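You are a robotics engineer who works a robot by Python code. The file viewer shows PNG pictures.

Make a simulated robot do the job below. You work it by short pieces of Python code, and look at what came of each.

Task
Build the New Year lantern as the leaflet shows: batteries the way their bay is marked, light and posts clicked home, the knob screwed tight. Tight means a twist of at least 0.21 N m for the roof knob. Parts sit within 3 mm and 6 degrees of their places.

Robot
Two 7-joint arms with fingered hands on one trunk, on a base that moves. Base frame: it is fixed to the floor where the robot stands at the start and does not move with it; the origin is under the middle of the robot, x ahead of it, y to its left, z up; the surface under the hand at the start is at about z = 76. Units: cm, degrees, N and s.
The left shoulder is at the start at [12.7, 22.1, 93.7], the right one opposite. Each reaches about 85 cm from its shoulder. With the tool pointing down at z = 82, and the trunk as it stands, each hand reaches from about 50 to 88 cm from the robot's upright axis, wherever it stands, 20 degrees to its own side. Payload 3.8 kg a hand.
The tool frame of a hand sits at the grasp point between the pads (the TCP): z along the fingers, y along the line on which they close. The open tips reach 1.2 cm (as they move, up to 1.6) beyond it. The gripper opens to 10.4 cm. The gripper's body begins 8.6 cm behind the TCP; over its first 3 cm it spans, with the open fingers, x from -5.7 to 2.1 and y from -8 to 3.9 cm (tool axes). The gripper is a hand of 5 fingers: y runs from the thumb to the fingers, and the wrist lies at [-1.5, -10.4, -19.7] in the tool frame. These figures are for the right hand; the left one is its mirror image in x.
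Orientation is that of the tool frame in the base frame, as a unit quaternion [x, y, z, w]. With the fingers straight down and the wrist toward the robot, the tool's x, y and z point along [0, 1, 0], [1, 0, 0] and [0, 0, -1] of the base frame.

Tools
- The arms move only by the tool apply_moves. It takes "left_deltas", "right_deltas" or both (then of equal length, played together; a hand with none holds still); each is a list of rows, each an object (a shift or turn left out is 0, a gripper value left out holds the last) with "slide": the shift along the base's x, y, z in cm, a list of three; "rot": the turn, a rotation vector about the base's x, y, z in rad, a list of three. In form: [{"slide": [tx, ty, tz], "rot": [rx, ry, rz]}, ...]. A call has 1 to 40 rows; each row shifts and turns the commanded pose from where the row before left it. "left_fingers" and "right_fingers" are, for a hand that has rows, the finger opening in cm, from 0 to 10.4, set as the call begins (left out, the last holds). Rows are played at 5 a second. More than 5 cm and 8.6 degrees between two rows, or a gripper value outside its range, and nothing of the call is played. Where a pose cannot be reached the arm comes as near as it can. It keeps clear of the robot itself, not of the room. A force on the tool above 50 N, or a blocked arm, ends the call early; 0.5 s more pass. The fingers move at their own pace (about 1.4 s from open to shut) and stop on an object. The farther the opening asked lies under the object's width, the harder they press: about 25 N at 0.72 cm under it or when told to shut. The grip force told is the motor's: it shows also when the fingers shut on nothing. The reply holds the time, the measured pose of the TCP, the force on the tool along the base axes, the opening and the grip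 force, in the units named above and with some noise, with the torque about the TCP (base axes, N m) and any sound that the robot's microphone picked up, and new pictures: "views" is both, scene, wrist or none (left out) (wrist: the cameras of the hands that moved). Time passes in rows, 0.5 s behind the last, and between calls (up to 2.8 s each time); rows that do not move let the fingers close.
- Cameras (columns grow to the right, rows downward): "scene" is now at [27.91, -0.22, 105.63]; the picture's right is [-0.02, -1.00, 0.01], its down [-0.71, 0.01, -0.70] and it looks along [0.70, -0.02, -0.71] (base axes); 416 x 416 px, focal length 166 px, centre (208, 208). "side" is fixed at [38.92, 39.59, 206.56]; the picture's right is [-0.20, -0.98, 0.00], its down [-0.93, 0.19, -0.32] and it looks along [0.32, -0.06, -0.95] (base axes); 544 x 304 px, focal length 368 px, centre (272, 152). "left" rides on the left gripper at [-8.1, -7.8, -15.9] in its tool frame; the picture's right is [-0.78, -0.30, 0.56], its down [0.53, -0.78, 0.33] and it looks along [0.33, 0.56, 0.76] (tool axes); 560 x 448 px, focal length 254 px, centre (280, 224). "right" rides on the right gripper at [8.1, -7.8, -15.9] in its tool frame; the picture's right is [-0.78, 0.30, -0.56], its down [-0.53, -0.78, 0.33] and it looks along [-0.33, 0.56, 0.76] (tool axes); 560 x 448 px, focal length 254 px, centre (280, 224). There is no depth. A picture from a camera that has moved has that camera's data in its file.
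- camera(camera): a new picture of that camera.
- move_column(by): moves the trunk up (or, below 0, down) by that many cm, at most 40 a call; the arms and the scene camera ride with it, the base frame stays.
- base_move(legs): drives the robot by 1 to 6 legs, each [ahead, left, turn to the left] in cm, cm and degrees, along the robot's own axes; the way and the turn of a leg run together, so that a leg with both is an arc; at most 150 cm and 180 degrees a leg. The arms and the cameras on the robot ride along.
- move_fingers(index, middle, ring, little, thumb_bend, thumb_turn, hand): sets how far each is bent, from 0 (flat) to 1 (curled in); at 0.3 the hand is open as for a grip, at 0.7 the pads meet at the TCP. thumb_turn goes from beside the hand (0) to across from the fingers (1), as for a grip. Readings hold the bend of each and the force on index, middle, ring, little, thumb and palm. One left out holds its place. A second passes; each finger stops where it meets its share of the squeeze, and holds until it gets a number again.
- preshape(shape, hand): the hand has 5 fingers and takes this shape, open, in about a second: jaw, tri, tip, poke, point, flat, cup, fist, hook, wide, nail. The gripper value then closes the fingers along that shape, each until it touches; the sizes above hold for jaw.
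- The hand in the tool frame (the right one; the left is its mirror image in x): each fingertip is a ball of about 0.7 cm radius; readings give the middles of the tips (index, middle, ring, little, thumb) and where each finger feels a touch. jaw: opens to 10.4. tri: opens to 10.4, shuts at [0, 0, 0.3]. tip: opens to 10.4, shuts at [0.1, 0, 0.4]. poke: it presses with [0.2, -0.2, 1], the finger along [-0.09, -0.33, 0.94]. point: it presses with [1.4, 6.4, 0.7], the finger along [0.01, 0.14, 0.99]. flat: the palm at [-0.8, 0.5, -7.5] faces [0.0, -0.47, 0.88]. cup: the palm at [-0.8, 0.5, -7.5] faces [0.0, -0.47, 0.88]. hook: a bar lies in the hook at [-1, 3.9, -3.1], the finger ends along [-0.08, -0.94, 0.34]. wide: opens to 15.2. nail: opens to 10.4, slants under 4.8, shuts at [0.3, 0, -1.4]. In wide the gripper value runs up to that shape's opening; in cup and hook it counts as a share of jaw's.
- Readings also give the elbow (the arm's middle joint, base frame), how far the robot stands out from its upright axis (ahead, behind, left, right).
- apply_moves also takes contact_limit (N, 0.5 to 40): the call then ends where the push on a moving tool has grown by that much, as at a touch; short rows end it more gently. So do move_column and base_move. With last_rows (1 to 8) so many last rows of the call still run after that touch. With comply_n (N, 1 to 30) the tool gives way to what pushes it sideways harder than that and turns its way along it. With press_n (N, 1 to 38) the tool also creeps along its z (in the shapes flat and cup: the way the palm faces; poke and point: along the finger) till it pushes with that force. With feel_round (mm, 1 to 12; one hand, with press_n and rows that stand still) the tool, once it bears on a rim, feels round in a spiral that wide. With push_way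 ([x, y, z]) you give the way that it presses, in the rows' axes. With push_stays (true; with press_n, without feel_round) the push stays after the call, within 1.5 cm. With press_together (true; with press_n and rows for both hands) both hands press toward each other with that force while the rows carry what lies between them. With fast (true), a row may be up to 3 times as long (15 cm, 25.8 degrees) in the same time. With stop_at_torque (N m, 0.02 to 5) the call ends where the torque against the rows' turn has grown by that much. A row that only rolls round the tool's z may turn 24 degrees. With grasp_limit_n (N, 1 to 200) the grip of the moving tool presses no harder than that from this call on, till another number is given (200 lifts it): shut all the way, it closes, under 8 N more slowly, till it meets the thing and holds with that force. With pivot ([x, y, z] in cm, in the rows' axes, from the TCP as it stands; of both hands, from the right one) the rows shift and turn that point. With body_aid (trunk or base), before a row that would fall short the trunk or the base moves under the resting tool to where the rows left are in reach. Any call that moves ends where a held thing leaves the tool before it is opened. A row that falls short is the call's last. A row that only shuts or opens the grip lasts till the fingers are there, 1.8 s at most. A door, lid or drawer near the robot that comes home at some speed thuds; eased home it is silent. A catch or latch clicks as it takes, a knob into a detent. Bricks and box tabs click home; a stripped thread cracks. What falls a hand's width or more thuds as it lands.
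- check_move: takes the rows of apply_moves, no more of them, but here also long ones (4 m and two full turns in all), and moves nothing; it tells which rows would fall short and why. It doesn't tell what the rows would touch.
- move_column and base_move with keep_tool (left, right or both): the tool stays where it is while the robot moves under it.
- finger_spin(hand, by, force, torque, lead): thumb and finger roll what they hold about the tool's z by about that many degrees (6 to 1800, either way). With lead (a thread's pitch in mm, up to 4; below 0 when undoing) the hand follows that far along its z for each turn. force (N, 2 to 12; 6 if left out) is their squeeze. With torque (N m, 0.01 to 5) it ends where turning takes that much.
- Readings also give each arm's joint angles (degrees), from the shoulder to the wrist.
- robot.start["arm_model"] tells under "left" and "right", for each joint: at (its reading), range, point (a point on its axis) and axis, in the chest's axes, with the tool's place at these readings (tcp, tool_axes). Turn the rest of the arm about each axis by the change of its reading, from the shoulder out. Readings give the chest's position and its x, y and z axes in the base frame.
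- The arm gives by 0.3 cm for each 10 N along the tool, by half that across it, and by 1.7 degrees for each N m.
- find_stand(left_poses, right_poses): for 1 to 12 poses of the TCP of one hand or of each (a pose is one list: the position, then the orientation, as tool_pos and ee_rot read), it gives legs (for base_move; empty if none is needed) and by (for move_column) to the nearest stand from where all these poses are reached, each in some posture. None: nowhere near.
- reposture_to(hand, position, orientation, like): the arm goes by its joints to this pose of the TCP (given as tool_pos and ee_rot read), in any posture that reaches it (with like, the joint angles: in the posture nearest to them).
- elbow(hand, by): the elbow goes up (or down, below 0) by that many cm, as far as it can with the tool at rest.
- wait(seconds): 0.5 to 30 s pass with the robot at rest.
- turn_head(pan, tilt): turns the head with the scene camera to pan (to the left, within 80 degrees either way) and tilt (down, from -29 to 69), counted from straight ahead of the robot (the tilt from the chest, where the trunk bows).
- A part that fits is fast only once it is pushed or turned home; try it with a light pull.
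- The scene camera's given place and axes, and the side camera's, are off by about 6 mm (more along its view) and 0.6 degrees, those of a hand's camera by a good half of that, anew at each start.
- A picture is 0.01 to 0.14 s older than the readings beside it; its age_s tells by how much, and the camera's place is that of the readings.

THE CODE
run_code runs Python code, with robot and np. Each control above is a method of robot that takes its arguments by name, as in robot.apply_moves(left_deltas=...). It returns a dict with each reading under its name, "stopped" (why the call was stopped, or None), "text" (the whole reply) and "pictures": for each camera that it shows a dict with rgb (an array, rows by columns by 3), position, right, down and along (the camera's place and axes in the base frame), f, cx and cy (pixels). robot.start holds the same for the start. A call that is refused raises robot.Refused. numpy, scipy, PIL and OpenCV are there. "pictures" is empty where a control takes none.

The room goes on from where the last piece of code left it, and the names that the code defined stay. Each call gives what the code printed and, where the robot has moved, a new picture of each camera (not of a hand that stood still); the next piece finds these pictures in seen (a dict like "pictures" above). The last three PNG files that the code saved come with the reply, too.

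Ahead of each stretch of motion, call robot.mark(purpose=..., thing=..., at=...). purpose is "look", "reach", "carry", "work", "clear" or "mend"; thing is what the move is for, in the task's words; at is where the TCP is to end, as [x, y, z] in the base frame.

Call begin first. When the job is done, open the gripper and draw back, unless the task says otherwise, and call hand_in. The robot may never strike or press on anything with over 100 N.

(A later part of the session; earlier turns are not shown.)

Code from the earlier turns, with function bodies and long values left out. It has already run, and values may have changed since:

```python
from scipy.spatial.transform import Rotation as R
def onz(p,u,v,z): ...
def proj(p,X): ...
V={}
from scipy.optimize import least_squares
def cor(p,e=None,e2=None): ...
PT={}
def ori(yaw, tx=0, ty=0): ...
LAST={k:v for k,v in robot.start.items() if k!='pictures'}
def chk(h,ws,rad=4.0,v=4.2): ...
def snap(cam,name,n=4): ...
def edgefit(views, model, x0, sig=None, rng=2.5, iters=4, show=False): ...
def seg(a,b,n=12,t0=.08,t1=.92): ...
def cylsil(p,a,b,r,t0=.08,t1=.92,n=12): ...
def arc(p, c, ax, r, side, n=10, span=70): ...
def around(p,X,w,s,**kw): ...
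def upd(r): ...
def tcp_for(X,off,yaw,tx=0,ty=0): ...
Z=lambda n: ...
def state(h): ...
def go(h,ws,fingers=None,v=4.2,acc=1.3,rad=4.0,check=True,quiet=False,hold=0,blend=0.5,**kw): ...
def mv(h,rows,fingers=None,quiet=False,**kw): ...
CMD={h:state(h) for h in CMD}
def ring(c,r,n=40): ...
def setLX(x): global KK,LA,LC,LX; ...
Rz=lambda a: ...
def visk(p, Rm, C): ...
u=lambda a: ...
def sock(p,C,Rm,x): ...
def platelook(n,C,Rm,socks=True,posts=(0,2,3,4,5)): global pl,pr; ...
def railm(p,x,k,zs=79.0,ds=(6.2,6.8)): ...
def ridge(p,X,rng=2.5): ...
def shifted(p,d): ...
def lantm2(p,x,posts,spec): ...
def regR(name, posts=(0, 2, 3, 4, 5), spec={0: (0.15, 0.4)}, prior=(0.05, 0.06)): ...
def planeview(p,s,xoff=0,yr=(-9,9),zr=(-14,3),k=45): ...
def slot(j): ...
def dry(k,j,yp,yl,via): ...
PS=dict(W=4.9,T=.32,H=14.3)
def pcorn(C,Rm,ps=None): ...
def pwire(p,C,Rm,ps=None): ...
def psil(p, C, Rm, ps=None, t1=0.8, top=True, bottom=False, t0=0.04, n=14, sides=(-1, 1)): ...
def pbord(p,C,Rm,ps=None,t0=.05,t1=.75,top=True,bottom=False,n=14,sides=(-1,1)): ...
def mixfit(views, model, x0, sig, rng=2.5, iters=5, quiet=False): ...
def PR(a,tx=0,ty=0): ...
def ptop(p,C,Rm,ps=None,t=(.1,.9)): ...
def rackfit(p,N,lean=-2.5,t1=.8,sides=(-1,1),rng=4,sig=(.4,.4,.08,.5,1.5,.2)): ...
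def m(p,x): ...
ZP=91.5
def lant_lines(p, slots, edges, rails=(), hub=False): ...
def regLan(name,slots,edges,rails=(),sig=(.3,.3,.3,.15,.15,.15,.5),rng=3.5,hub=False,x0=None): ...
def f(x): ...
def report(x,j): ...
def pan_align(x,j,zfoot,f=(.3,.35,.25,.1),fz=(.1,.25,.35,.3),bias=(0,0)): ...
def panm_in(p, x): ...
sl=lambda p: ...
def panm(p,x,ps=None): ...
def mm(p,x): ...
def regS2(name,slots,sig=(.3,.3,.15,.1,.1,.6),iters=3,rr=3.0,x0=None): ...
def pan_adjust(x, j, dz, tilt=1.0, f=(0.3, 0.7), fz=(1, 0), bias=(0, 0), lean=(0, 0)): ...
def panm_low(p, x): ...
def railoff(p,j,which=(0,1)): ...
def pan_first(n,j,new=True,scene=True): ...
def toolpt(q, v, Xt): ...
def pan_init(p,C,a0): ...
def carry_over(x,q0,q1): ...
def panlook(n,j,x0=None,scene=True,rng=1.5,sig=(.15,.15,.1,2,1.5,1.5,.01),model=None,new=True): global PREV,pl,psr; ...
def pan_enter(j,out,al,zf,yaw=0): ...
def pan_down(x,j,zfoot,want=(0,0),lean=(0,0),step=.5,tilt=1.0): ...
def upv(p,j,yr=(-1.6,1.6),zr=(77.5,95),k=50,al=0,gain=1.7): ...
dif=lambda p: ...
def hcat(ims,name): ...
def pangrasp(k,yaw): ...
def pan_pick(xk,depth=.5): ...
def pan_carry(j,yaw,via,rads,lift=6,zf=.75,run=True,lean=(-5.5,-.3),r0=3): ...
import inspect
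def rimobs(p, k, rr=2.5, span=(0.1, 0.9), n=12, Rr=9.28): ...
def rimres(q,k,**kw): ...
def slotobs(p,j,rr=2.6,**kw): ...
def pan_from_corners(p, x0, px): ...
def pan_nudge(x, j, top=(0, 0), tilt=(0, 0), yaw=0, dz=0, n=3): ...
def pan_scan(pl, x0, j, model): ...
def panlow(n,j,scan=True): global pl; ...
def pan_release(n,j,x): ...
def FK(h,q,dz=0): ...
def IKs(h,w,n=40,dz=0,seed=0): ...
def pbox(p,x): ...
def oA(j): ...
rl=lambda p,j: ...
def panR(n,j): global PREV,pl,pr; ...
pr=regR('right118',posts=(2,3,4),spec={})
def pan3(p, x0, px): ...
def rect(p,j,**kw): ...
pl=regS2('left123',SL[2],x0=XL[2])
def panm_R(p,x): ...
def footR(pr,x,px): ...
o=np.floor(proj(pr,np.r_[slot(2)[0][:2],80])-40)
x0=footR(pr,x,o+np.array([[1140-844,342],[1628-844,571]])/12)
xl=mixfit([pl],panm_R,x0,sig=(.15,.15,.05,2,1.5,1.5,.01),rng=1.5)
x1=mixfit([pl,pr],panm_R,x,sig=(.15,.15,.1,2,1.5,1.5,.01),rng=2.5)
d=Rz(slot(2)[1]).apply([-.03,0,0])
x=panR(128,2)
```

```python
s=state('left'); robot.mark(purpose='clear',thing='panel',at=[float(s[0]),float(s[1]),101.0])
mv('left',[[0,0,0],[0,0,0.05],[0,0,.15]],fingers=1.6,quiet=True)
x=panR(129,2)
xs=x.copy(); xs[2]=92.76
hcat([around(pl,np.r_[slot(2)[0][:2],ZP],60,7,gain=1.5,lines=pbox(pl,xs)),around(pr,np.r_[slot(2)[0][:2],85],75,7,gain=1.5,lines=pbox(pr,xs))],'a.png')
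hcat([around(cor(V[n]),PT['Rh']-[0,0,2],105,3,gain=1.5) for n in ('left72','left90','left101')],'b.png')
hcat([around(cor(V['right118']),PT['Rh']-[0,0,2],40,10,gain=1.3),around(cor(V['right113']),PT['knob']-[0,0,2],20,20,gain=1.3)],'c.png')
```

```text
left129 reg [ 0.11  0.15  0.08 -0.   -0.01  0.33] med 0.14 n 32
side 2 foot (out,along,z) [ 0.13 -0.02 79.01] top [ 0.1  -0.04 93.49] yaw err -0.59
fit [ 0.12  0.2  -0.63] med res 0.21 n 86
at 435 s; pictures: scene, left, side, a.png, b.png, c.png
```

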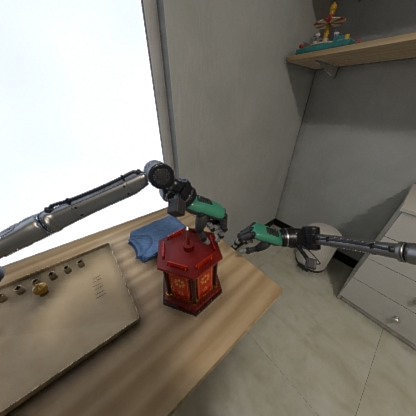

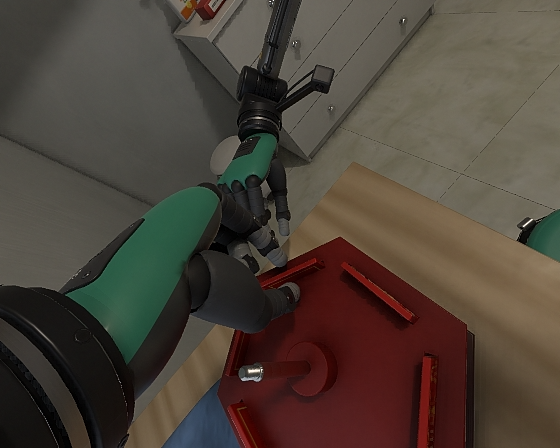

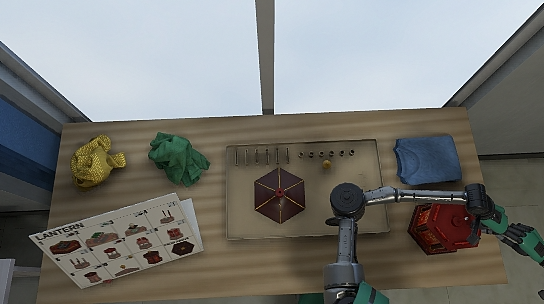

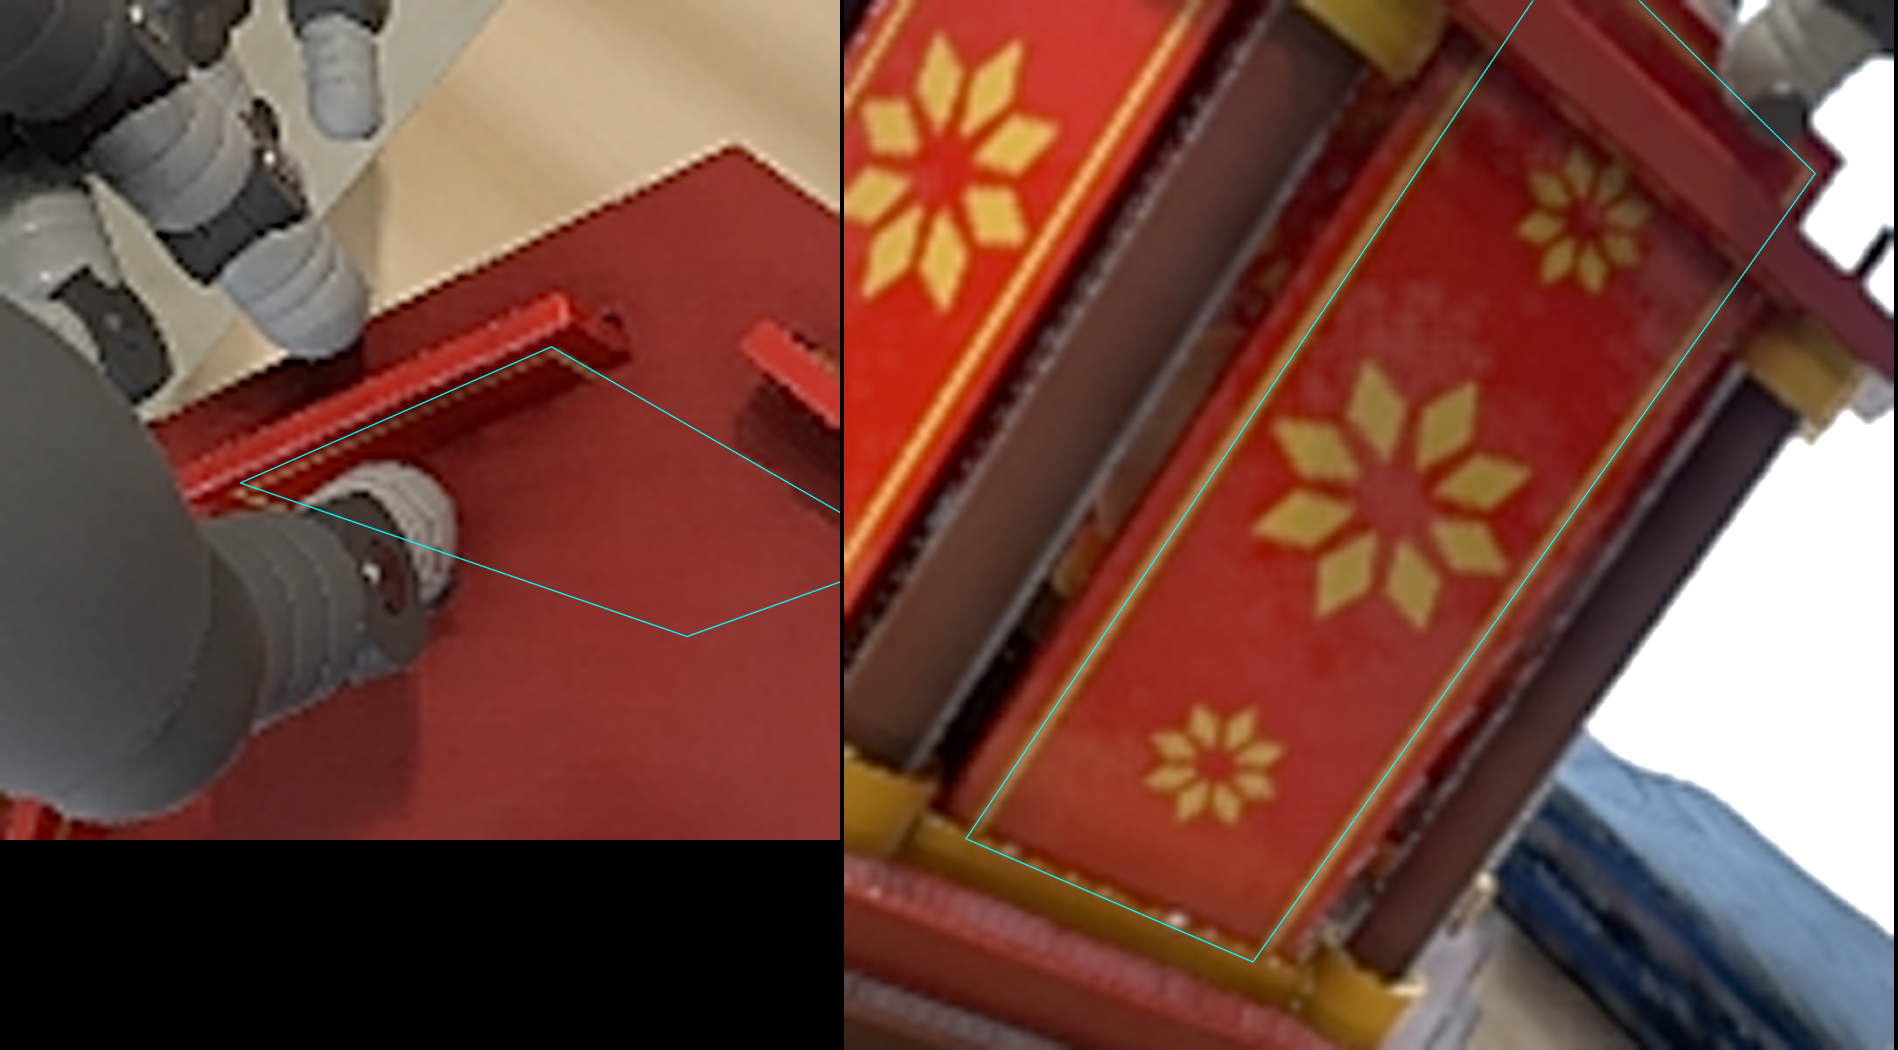

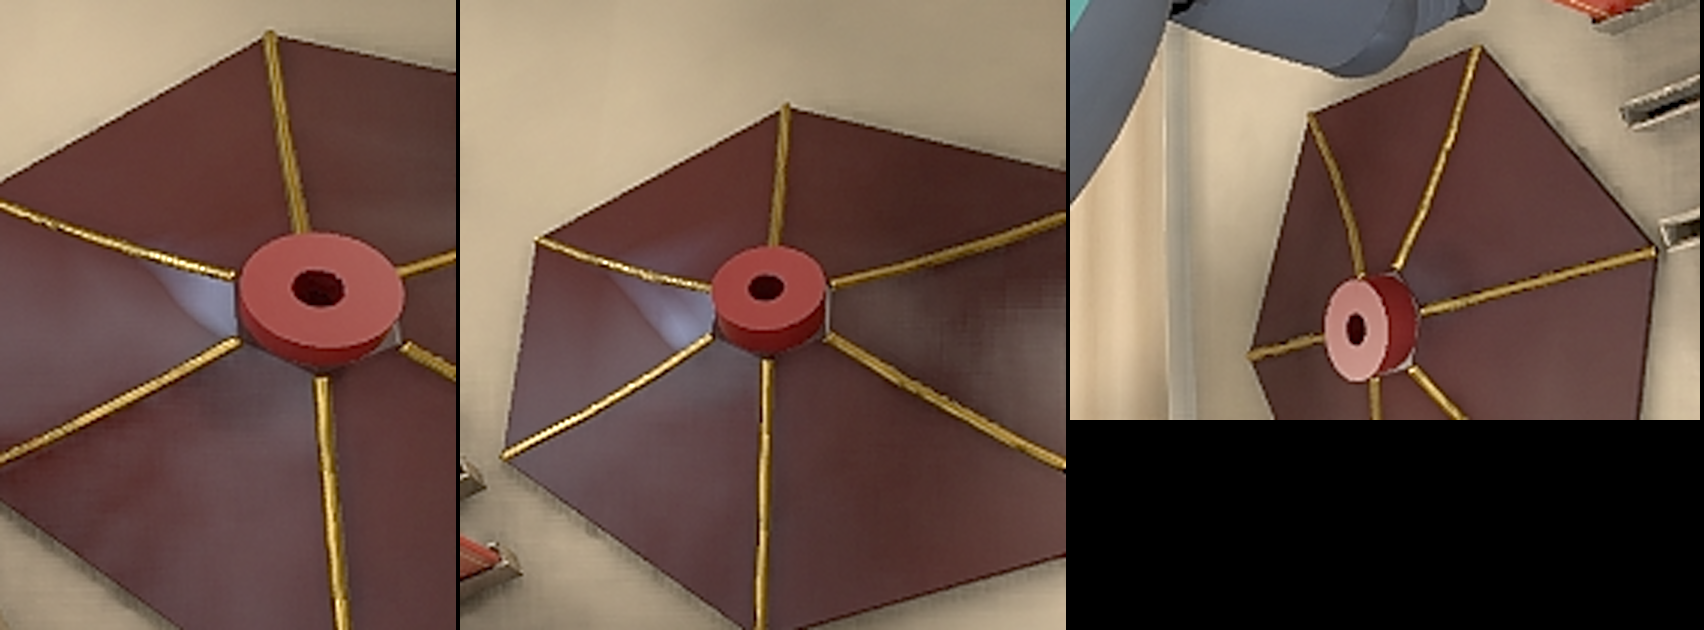

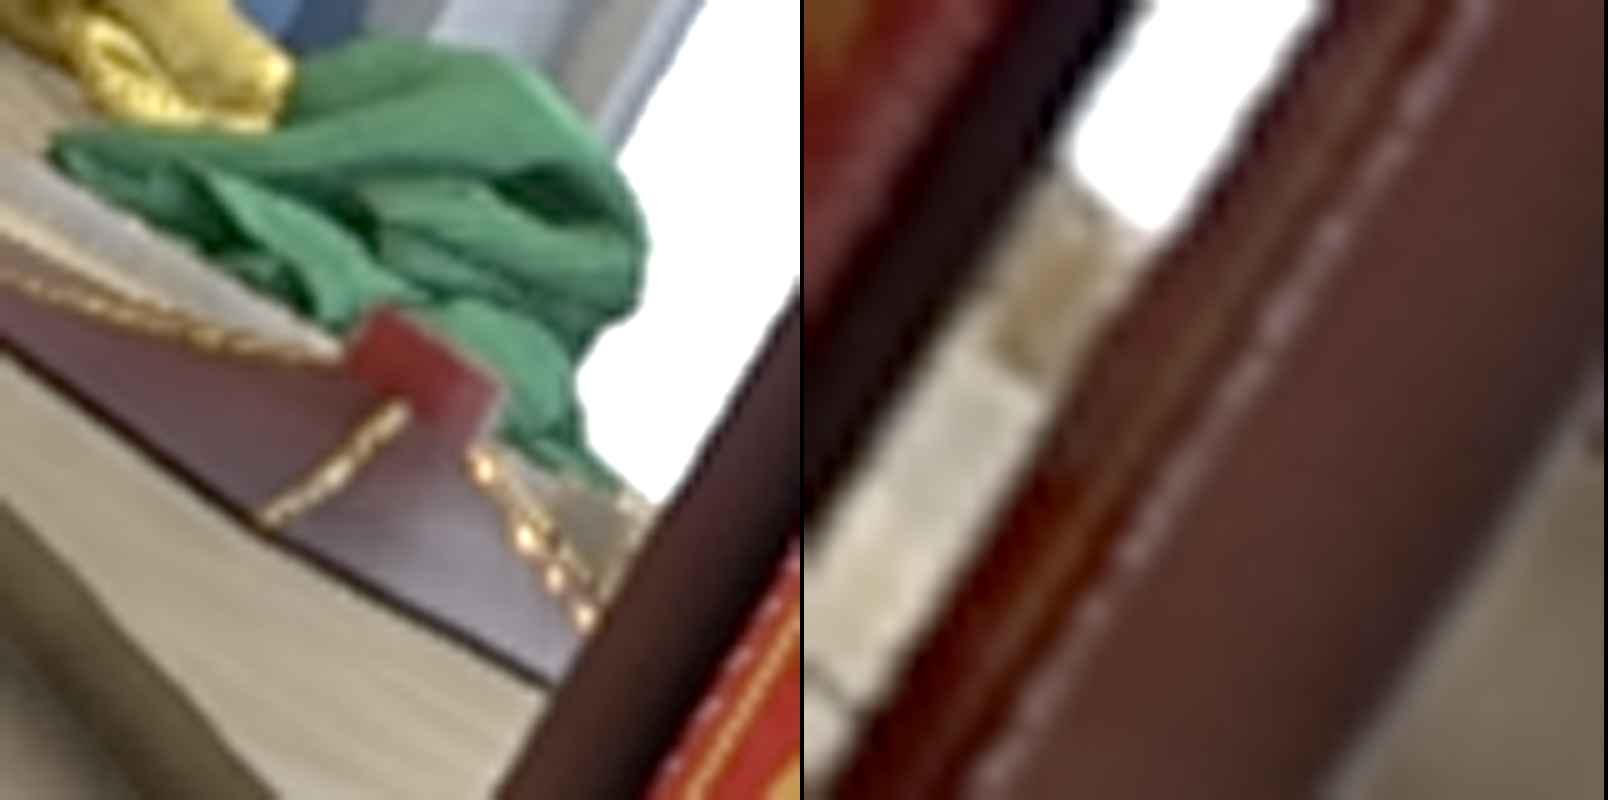

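```python
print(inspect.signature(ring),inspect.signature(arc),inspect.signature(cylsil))
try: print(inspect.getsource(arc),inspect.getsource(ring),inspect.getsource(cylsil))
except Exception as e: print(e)
def circ(p,C,r,Rm=R.identity(),a0=0,a1=360,n=24):
    t=np.radians(np.linspace(a0,a1,n)); return proj(p,np.array(C)+Rm.apply(np.stack([r*np.cos(t),r*np.sin(t),0*t],1)))
RS=dict(rh=1.55,hole=.5,R=10.5,h=4.7)
def roofm(p,C,Rm,rs,edges=range(6),hub=True,hole=True):
    L=[]
    if hub: L.append(circ(p,C,rs['rh'],Rm))
    if hole: L.append(circ(p,C,rs['hole'],Rm,n=14))
    for k in edges: L.append(proj(p,C+Rm.apply(seg(rs['R']*u(60*k),rs['R']*u(60*k+60),10,.1,.9)+[0,0,-rs['h']])))
    return L
RF={}
ims=[]
for n in ('left71','left72','left81','left90','left101'):
    p=cor(V[n]); ims.append(around(p,PT['Rh']-[0,0,1],60,3,gain=1.5,lines=roofm(p,PT['Rh'],Rz(-10.2),RS))); print(n,p['position'],proj(p,PT['Rh']))
hcat(ims,'a.png')
```

```text
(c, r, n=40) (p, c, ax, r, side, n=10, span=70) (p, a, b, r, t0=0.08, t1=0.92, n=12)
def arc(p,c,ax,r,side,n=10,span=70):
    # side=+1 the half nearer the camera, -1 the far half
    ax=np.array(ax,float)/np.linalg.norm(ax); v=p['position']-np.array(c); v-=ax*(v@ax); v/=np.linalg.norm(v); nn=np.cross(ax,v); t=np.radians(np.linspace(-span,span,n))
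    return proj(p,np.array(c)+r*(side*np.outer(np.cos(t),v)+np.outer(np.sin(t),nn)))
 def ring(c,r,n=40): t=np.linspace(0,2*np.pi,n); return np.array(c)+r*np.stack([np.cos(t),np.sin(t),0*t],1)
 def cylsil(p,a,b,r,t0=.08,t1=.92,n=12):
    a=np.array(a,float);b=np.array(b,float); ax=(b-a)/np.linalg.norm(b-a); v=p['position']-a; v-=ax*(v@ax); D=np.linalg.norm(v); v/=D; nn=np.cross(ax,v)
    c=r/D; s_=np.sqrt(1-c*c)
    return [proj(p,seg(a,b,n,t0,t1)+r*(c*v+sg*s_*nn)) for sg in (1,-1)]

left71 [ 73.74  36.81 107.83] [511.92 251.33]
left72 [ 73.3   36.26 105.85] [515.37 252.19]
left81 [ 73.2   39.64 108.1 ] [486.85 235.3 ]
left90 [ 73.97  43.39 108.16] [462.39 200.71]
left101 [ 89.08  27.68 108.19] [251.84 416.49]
at 435 s; pictures: a.png
```

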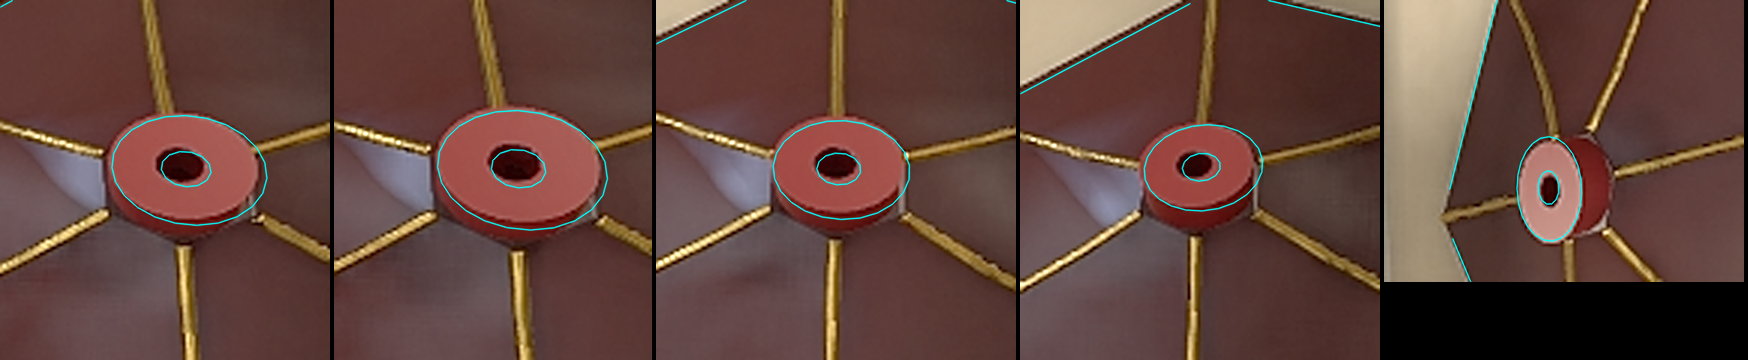

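```python
names=('left71','left72','left81','left90','left101'); vs=[cor(V[n]) for n in names]
for i,p in enumerate(vs): p['k']=i
ED={0:[0,5],1:[0,5],2:[0,1,5],3:[0,1,2,5],4:[0,1,2]}
def m(p,x):
    rs=dict(rh=x[3],hole=x[4],R=x[5],h=x[6]); C=x[:3]+np.r_[x[9+2*p['k']:11+2*p['k']],0]
    return roofm(p,C,Rz(x[7]),rs,edges=ED[p['k']])+[arc(p,C-[0,0,x[8]],[0,0,1],x[3],1,8,50)]
x0=np.r_[PT['Rh']+[.05,.1,0],1.5,.48,10.5,4.6,-10.2,1.1,np.zeros(10)]
xr=edgefit(vs,m,x0,sig=np.r_[[1]*3,.3,.2,.5,.5,2,.4,[.08]*10],rng=3,iters=6)
hcat([around(p,PT['Rh']-[0,0,1],45,4,gain=1.5,lines=m(p,xr)) for p in vs],'a.png')
hcat([around(p,PT['Rh']-[0,0,1],150,2,gain=1.5,lines=m(p,xr)) for p in vs[2:]],'b.png')
```

```text
fit [ 66.34  31.58  81.15   1.51   0.48  10.6    4.69 -10.41   1.93   0.03   0.01  -0.03   0.01  -0.02  -0.02   0.13  -0.04  -0.02   0.07] med res 0.12 n 342
at 435 s; pictures: a.png, b.png
```

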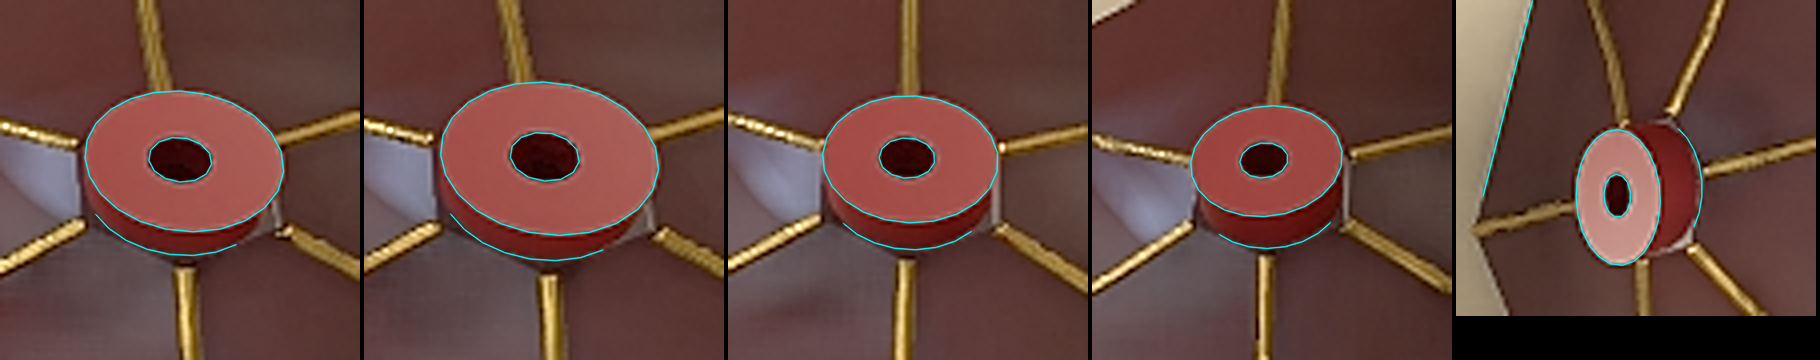

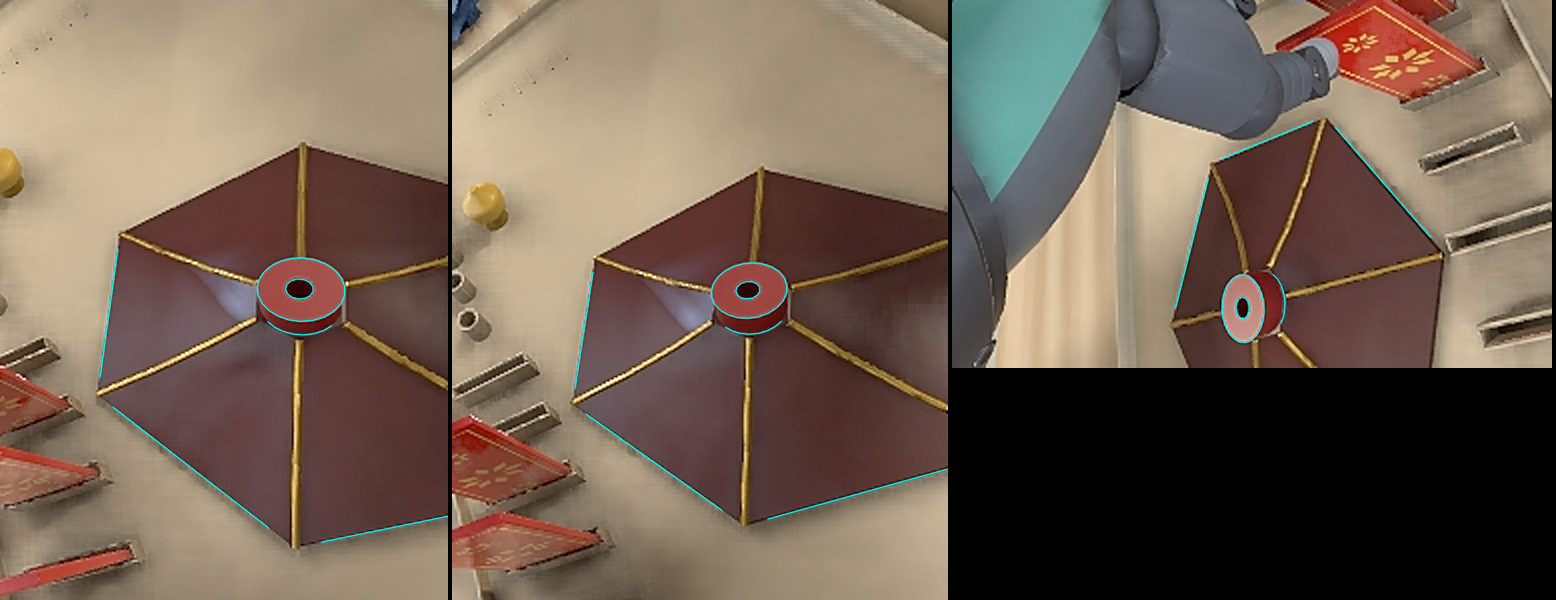

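```python
RS=dict(rh=1.51,hole=.48,R=10.6,h=4.69); RC=np.array([66.34,31.6,81.15]); RA=-10.4
for n in range(58,71):
    k=f'left{n}'
    if k in V:
        s=V[k]['st']['left']; T=ori(*s[3:]).inv().apply(V[k]['tips']['left']-s[:3]); P3=T[[0,1,4],:2]
        A_=2*(P3[1:]-P3[0]); b_=(P3[1:]**2).sum(1)-(P3[0]**2).sum(); cc=np.linalg.solve(A_,b_)
        print(n,s,T[[0,1,4]].round(2).tolist(),cc,np.linalg.norm(P3[0]-cc).round(2))
c=CMD['left'].copy(); g=np.r_[RC[:2],80.75,-40.4,0,0]
wsR=[c+[0,0,9,0,0,0],[56,-8,103,-90,0,0],[66,20,96,-50,0,0],g+[0,0,9,0,0,0],g+[0,0,5,0,0,0]]
wl=np.r_[LX[:2],104.3,-65.5,0,0]
chk('left',wsR+[g,g+[0,0,8,0,0,0],[64,12,105,-55,0,0],wl+[0,0,1.5,0,0,0],wl,wl-[0,0,7,0,0,0]],rad=[2.5,8,8,3,.1,.1,4,10,1,.1])
```

```text
58 [ 44.04  -9.49  96.41 -39.81  -2.84   0.18] [[-0.19, 0.32, 0.4], [0.76, -0.31, -5.83], [0.51, -0.25, 0.29]] [0.94 0.99] 1.32
59 [ 76.39   1.82  87.55 -40.06  -2.81   0.52] [[-0.01, 2.09, 0.4], [0.84, -0.39, -4.78], [-0.09, -2.22, 0.35]] [-2.14 -0.03] 3.0
60 [ 76.57   2.1   87.6  -40.07  -2.79   0.47] [[-0.01, 2.09, 0.4], [0.84, -0.39, -4.78], [-0.09, -2.22, 0.35]] [-2.14 -0.03] 3.0
61 [ 44.41 -11.68  91.5  -40.09  -2.82   0.49] [[-0.2, 1.15, 0.41], [0.85, -0.13, -5.92], [-0.11, -1.06, 0.3]] [-0.25  0.04] 1.11
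62 [ 44.35 -11.69  90.67 -40.16  -3.83   0.87] [[-0.2, 1.15, 0.41], [0.85, -0.13, -5.92], [-0.12, -0.99, 0.25]] [-0.2   0.08] 1.07
63 [ 44.4  -11.57  89.24 -39.98  -4.34   0.65] [[-0.04, 0.97, 0.27], [0.85, -0.13, -5.92], [0.05, -0.97, 0.3]] [-0.12 -0.01] 0.98
64 [ 58.84   5.54  82.52 -14.13   0.03  -0.11] [[-0.91, 3.1, 0.43], [0.91, 2.93, 0.45], [-0.0, -3.02, 0.3]] [-0.28  0.07] 3.1
65 [ 58.67   5.73  79.46 -14.19   0.14  -0.09] [[-0.96, 2.22, 0.35], [0.88, 2.2, 0.38], [0.03, -2.37, 0.31]] [-0.06  0.01] 2.38
66 [ 58.7    5.73  79.44 -14.13   0.02  -0.09] [[-0.87, 1.78, 0.34], [0.84, 1.74, 0.36], [-0.0, -1.91, 0.34]] [-0.06  0.02] 1.94
67 [ 43.87 -19.27  94.76 -40.23   0.02   0.19] [[-0.87, 1.78, 0.34], [0.96, 1.6, 0.44], [0.0, -1.91, 0.34]] [-0.12  0.01] 1.92
68 [ 43.72 -19.2   94.11 -40.98  -0.68  -1.76] [[-0.87, 1.78, 0.34], [0.96, 1.6, 0.44], [-0.0, -1.91, 0.34]] [-0.12  0.01] 1.92
69 [ 43.61 -19.14  93.01 -40.87  -0.67  -1.69] [[-0.87, 1.78, 0.34], [0.96, 1.6, 0.44], [-0.0, -1.91, 0.34]] [-0.12  0.01] 1.92
70 [ 43.51 -19.16  92.94 -40.85  -0.76  -1.96] [[-0.87, 1.78, 0.34], [0.99, 1.58, 0.46], [0.0, -1.91, 0.34]] [-0.12  0.01] 1.92
39 rows: every row is in reach
at 435 s; pictures: scene, side
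```

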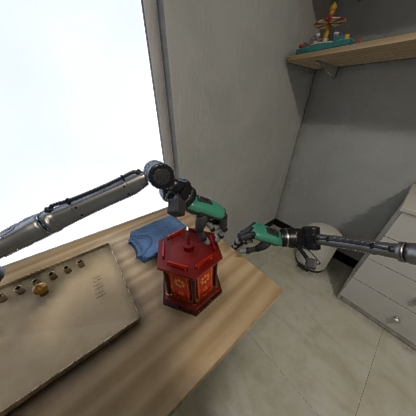

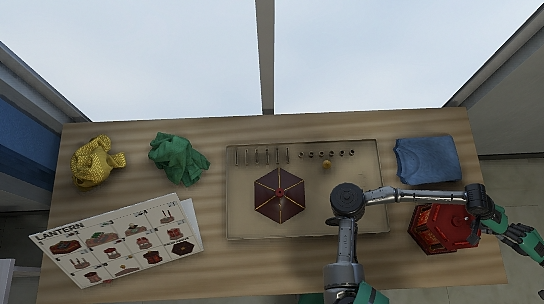

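```python
robot.mark(purpose='reach',thing='roof',at=[float(v) for v in g[:3]])
r=go('left',wsR[:3]+[g+[0,0,8,0,0,0],g+[0,0,4,0,0,0]],rad=[2.5,8,8,3],v=4.4,hold=0,blend=0)
r=upd(robot.preshape(shape='tri',hand='left')); print(LAST['left_fingertips'],LAST['left_grip_width'])
p=snap('left','left130')
def roofhand(p,x):
    C=x[:3]; Rm=PR(*x[3:6]); return roofm(p,C,Rm,RS,edges=ED_,hub=HUB_,hole=True)
ED_=[1,2,3,4]; HUB_=True
x0=np.r_[RC,RA,0,0]
hcat([around(p,RC-[0,0,2],150,3,gain=1.5,lines=roofm(p,RC,Rz(RA),RS))],'a.png')
```

```text
err [-0.03 -0.28  0.05 -0.4   0.13 -0.15]
left [ 66.31  31.32  84.8  -40.8    0.13  -0.15] F [0.0, -0.4, 0.6] mean None T [0.01, 0.01, -0.02] w 1.68 g 0.1 ff [0.1, 0.0, 0.0, 0.1, 0.0, 0.0] 
   q [92.6, 134.8, -94.6, 119.0, 100.0, -41.1, -15.6] elb [30.67, 52.96, 111.75] touch None
t 439.7 stopped None 
[[-0.78, 5.81, 0.35], [0.86, 5.36, 0.32], [2.47, -0.81, -5.55], [3.6, -0.86, -6.11], [-0.04, -5.8, 0.21]] 9.51
at 441 s; pictures: scene, left, side, a.png
```

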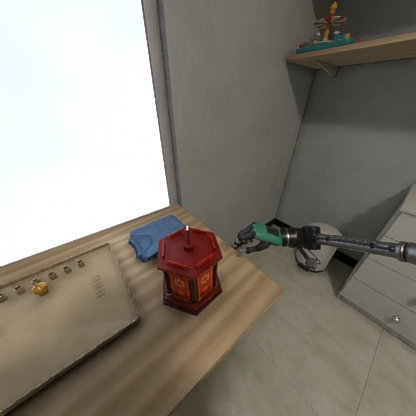

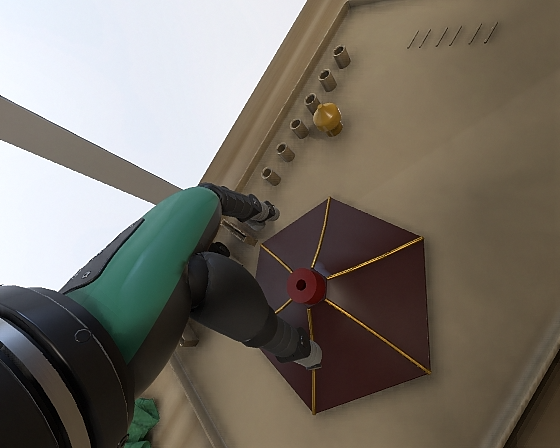

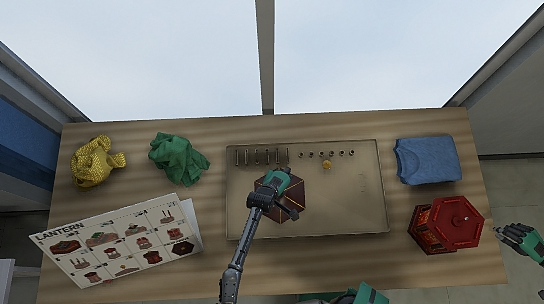

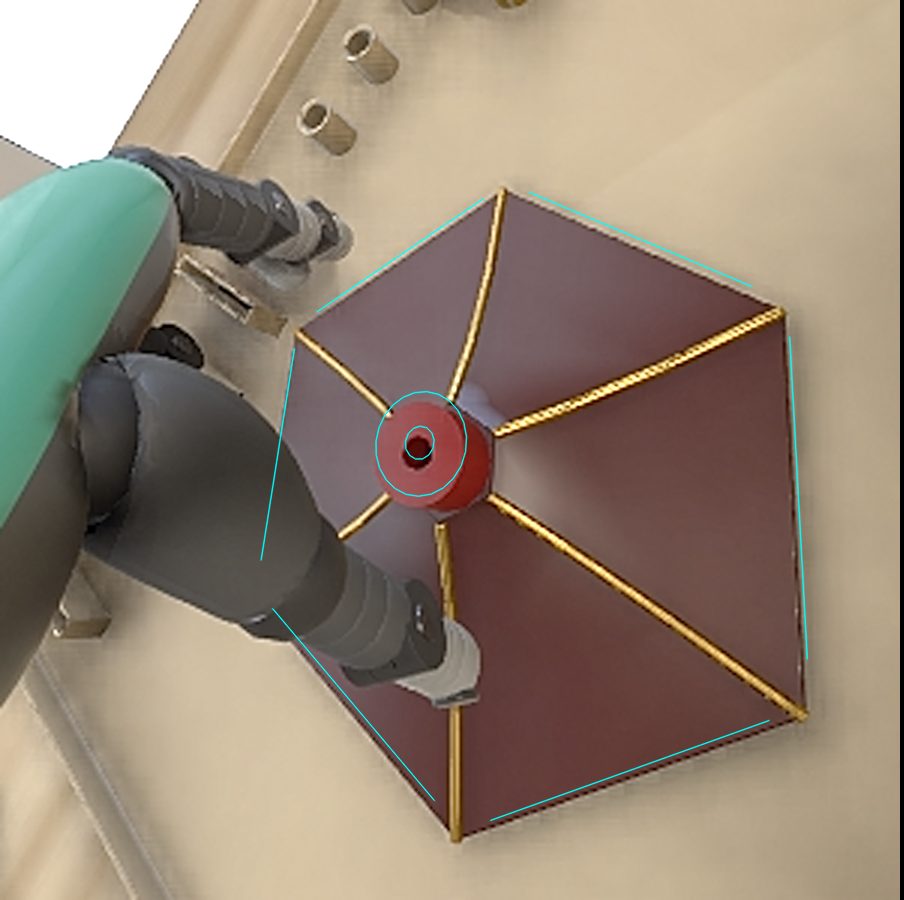

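```python
def roofpts(p,C,Rm): return proj(p,np.array([C]+[C+Rm.apply(RS['R']*u(60*k)-[0,0,RS['h']]) for k in range(6)]))
print(roofpts(p,RC,Rz(RA)))
o=np.floor(proj(p,RC-[0,0,2])-150); h0=onz(p,*(o+np.array([417,452])/3),81.15); print(h0)
ED_=[2,3,4,5]
x=edgefit([p],roofhand,np.r_[h0,RA,0,0],sig=[.5,.5,.3,2,.3,.3],rng=3,iters=6); xroof=x
hcat([around(p,RC-[0,0,2],150,3,gain=1.5,lines=roofhand(p,x)),around(p,PT['knob']-[0,0,2],30,14,gain=1.4)],'a.png')
```

```text
[[301.86 281.56]
 [261.44 242.15]
 [247.51 330.49]
 [315.42 411.09]
 [431.96 369.3 ]
 [424.58 234.57]
 [330.95 194.93]]
[66.3  31.87 81.15]
fit [ 66.31  31.9   81.1  -10.39  -0.15  -0.19] med res 0.1 n 78
at 441 s; pictures: a.png
```

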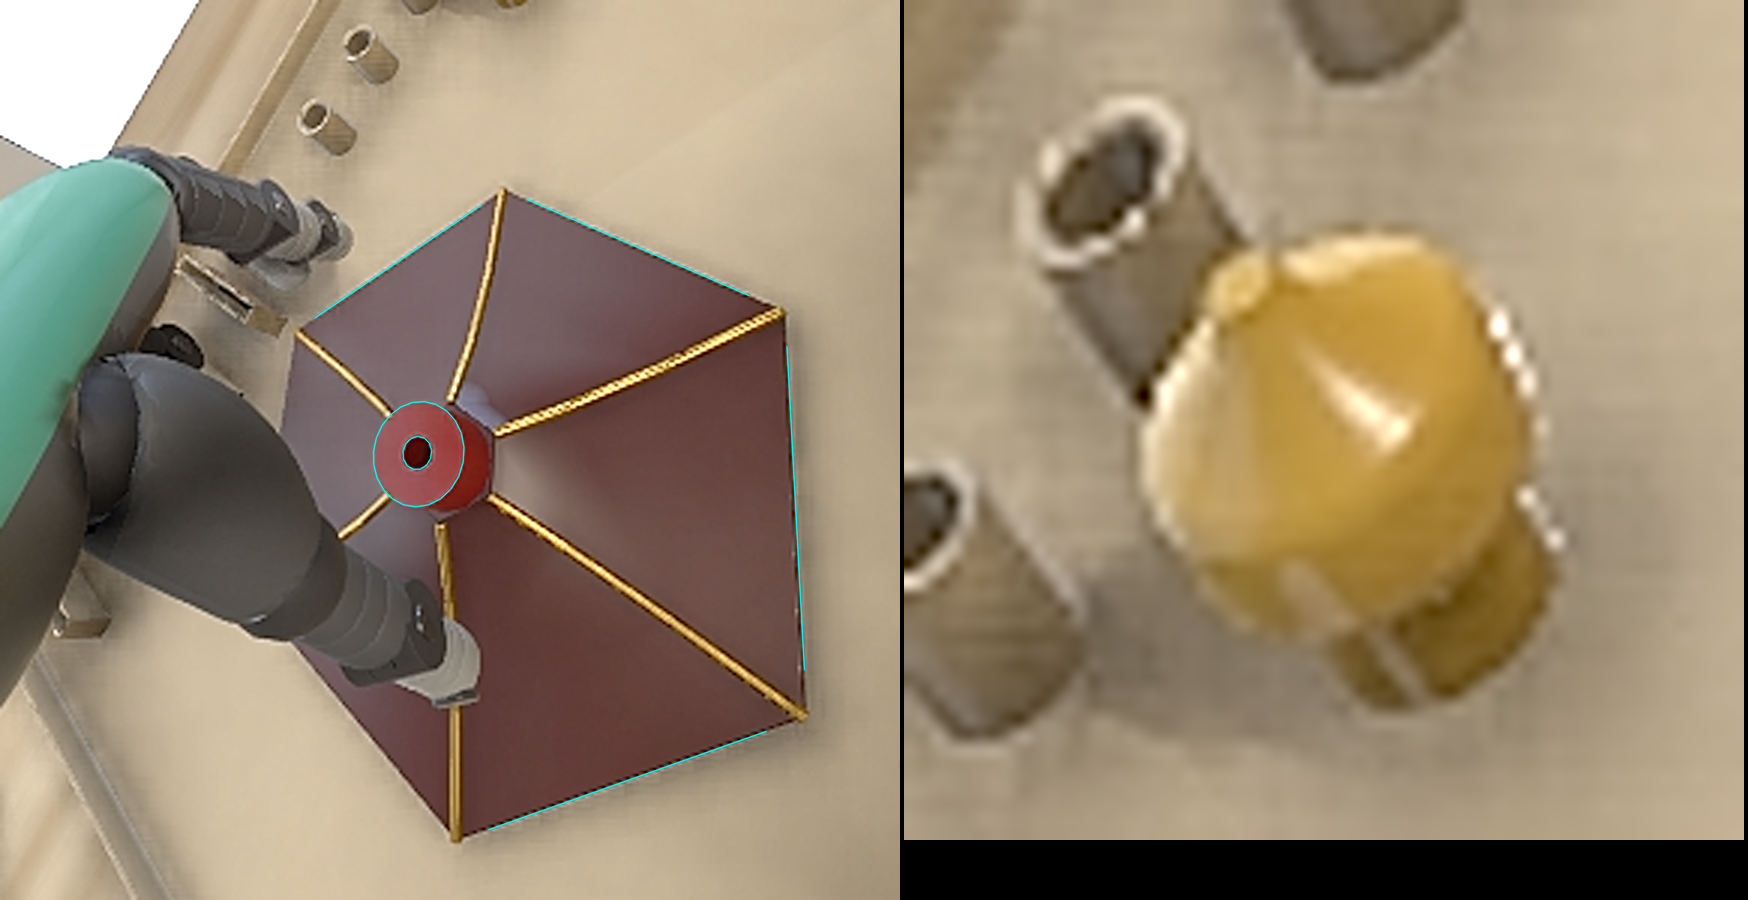

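```python
s=state('left'); CMD['left']=s.copy(); tgt=np.r_[xroof[:2],80.72,-40.5,0,0]
r=go('left',[tgt+[0,0,1.5,0,0,0],tgt],fingers=4.4,v=1.3,acc=.6,rad=1,hold=2,blend=0,contact_limit=3)
p=snap('left','left131'); print(LAST['left_fingertips'])
x=edgefit([p],roofhand,xroof,sig=[.3,.3,.15,2,.3,.3],rng=2.5,iters=5); s=state('left'); print(ori(*s[3:]).inv().apply(x[:3]-s[:3]))
hcat([around(p,RC-[0,0,1],60,7,gain=1.5,lines=roofhand(p,x))],'a.png')
```

```text
err [ 0.09  0.14  0.    0.3  -0.17 -0.05]
left [ 66.41  32.05  80.72 -40.2   -0.17  -0.05] F [0.3, -1.1, 0.6] mean [-0.15, 0.01, -0.01] T [-0.01, -0.04, 0.01] w 4.39 g 0.1 ff [0.1, 0.0, 0.0, 0.1, 0.1, 0.0] 
   q [93.6, 133.5, -102.0, 116.9, 98.0, -35.2, -17.5] elb [31.2, 52.96, 111.01] touch None
t 443.2 stopped None 
[[-0.82, 2.94, 0.34], [0.9, 2.84, 0.36], [2.47, -0.81, -5.55], [3.61, -0.8, -6.2], [-0.04, -2.94, 0.29]]
fit [ 66.41  31.7   81.12 -10.32  -0.33  -0.33] med res 0.1 n 77
[-0.27  0.23 -0.39]
at 443 s; pictures: scene, left, side, a.png
```

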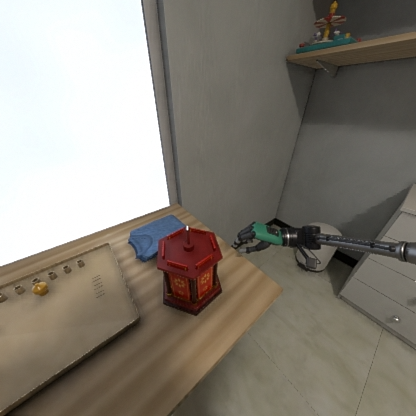

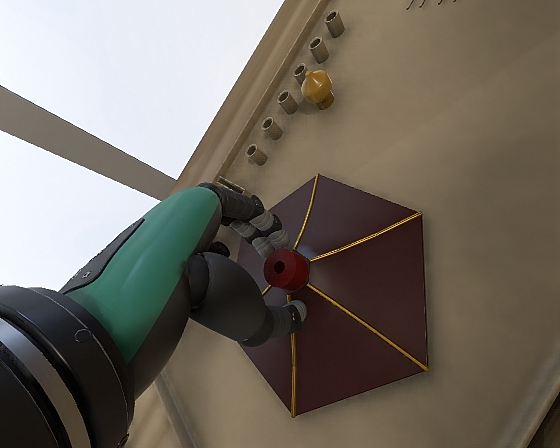

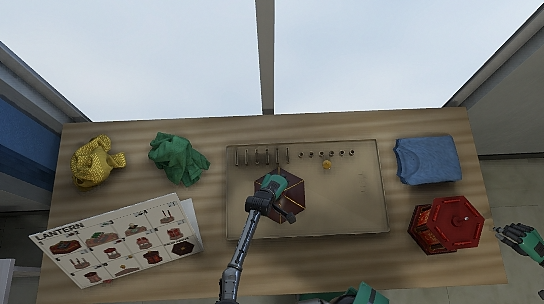

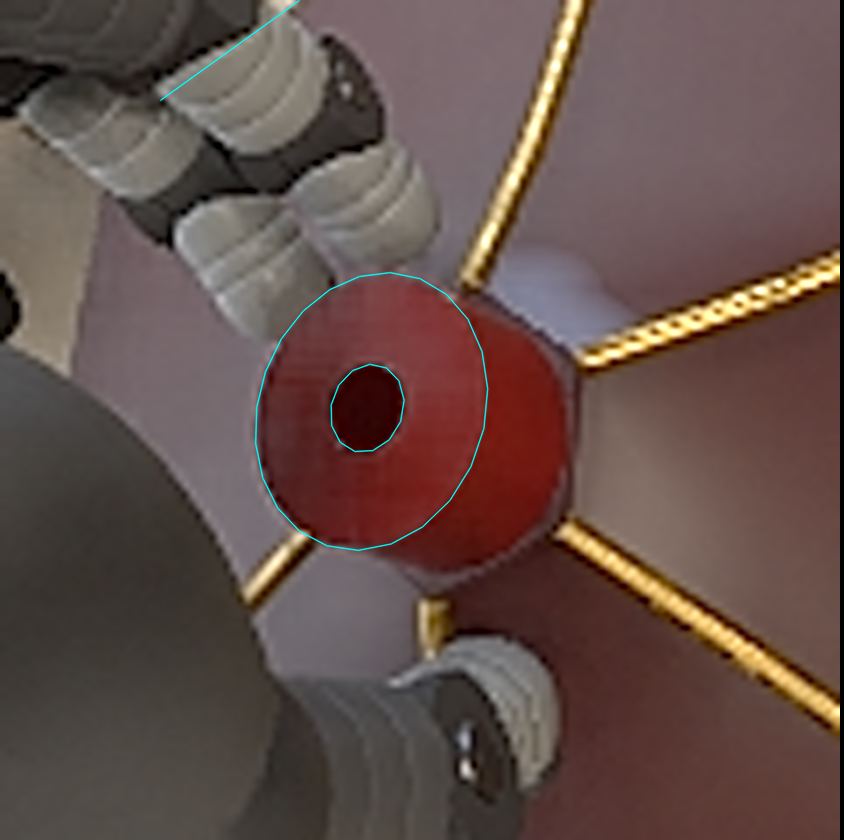

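```python
r=mv('left',[[0,-.2,0],[0,-.1,0]]+Z(4),fingers=0,grasp_limit_n=20)
p=snap('left','left132'); print(LAST['left_fingertips'])
x=edgefit([p],roofhand,x,sig=[.3,.3,.15,2,.6,.6],rng=2.5,iters=5); s=state('left'); RCt=ori(*s[3:]).inv().apply(x[:3]-s[:3]); print(RCt)
hcat([around(p,RC-[0,0,1],60,7,gain=1.5,lines=roofhand(p,x))],'a.png')
```

```text
left [ 66.45  31.83  80.83 -40.24  -0.21   0.02] F [-0.8, 1.2, 0.9] mean [-0.12, 0.05, 1.34] T [-0.01, -0.01, 0.0] w 1.96 g 13.7 ff [6.1, 6.0, 0.0, 0.0, 12.8, 0.1] 
   q [93.3, 133.2, -101.8, 117.2, 97.5, -35.0, -16.7] elb [31.02, 52.78, 111.32] touch [[-0.81, 1.32, 0.34], [0.7, 1.12, 0.39], None, None, [-0.05, -1.43, 0.2]]
t 445.4 stopped None 
[[-0.97, 1.69, 0.41], [0.96, 1.42, 0.36], [2.48, -0.71, -6.12], [3.59, -0.76, -6.63], [0.02, -1.97, 0.36]]
fit [66.4  31.73 81.23 -9.   -0.09 -0.45] med res 0.1 n 74
[-0.11  0.03 -0.41]
at 445 s; pictures: scene, left, side, a.png
```

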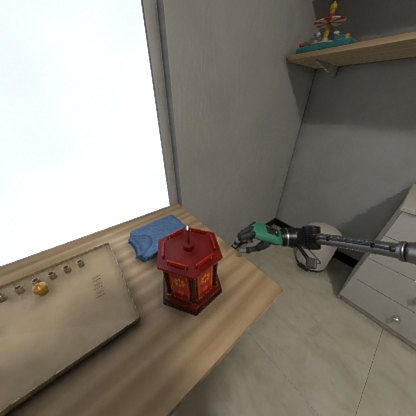

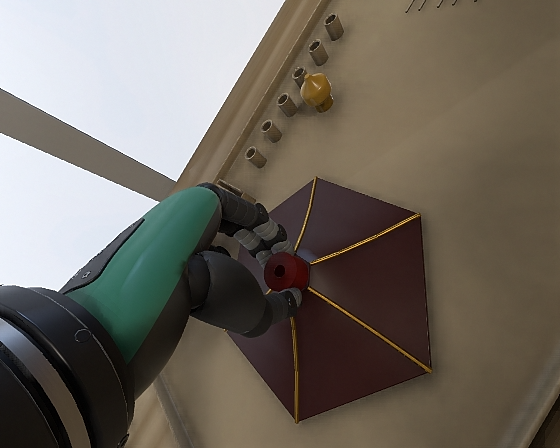

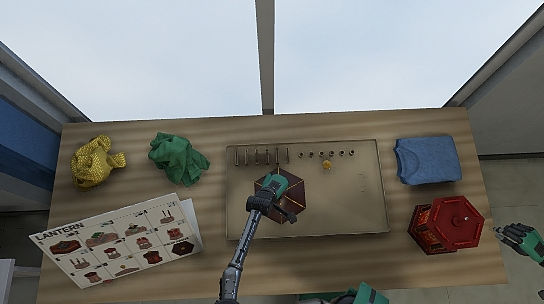

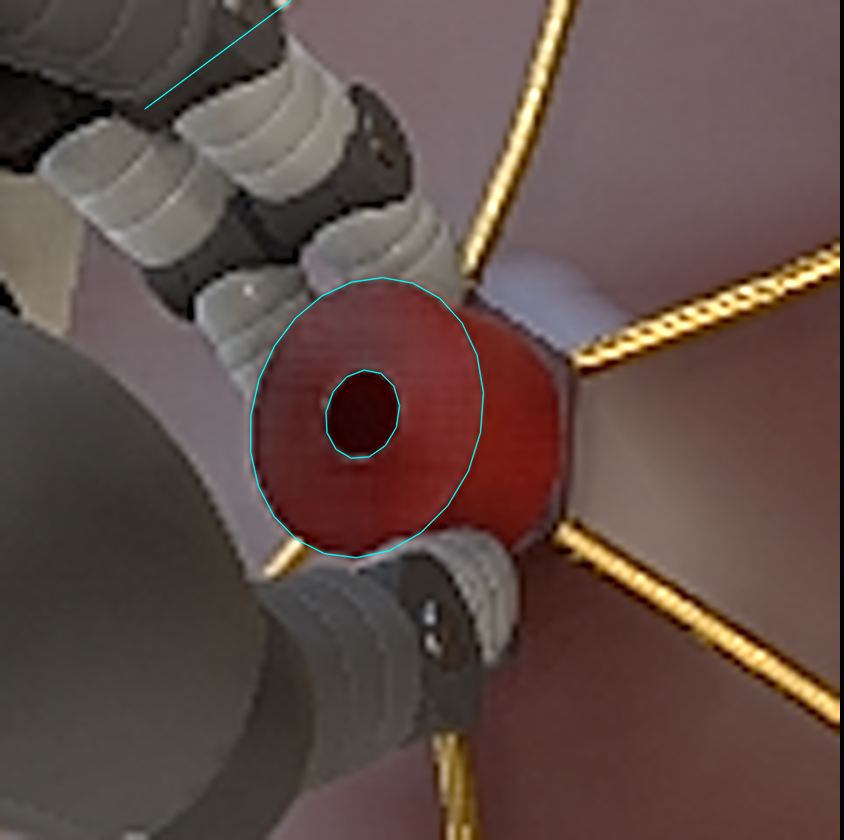

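```python
c=CMD['left'].copy(); wl=tcp_for([43.6,-19.38,105.0],RCt,-67,0,0)
robot.mark(purpose='carry',thing='roof',at=[float(wl[0]),float(wl[1]),97.7])
r=go('left',[c+[0,0,9,0,0,0],[64,13,106,-55,0,0],wl+[0,0,1.5,0,0,0],wl],rad=[5,10,1.2],v=4.0,acc=.7,hold=3,blend=0)
for cam in ('left','right','scene'): snap(cam,cam+'133')
p=cor(V['left133']); s=state('left'); x0=np.r_[s[:3]+ori(*s[3:]).apply(RCt),s[3]+31.2,0,0]
pr=regR('right133',posts=(2,3,4),spec={})
hcat([around(p,x0[:3]-[0,0,5],150,3,gain=1.5,lines=roofm(p,x0[:3],PR(*x0[3:]),RS)),around(pr,np.r_[LX[:2],99],110,4,gain=1.6)],'a.png')
```

```text
err [ 0.13  0.09  0.14  0.43 -0.08  0.1 ]
left [ 43.82 -19.22 104.73 -66.57  -0.08   0.1 ] F [-0.8, -0.3, -2.4] mean [-0.1, 0.09, -2.01] T [0.0, 0.01, 0.01] w 1.91 g 19.6 ff [10.7, 7.4, 0.0, 0.1, 17.8, 0.1] 
   q [98.6, 37.0, -59.7, 113.6, 68.5, -94.5, 49.2] elb [55.05, 16.66, 108.99] touch [[-0.82, 1.3, 0.28], [0.78, 1.09, 0.4], None, None, [-0.16, -1.44, 0.3]]
t 451.8 stopped None 
fit [ 0.12  0.22 -0.66] med res 0.21 n 85
at 452 s; pictures: scene, left, side, a.png
```

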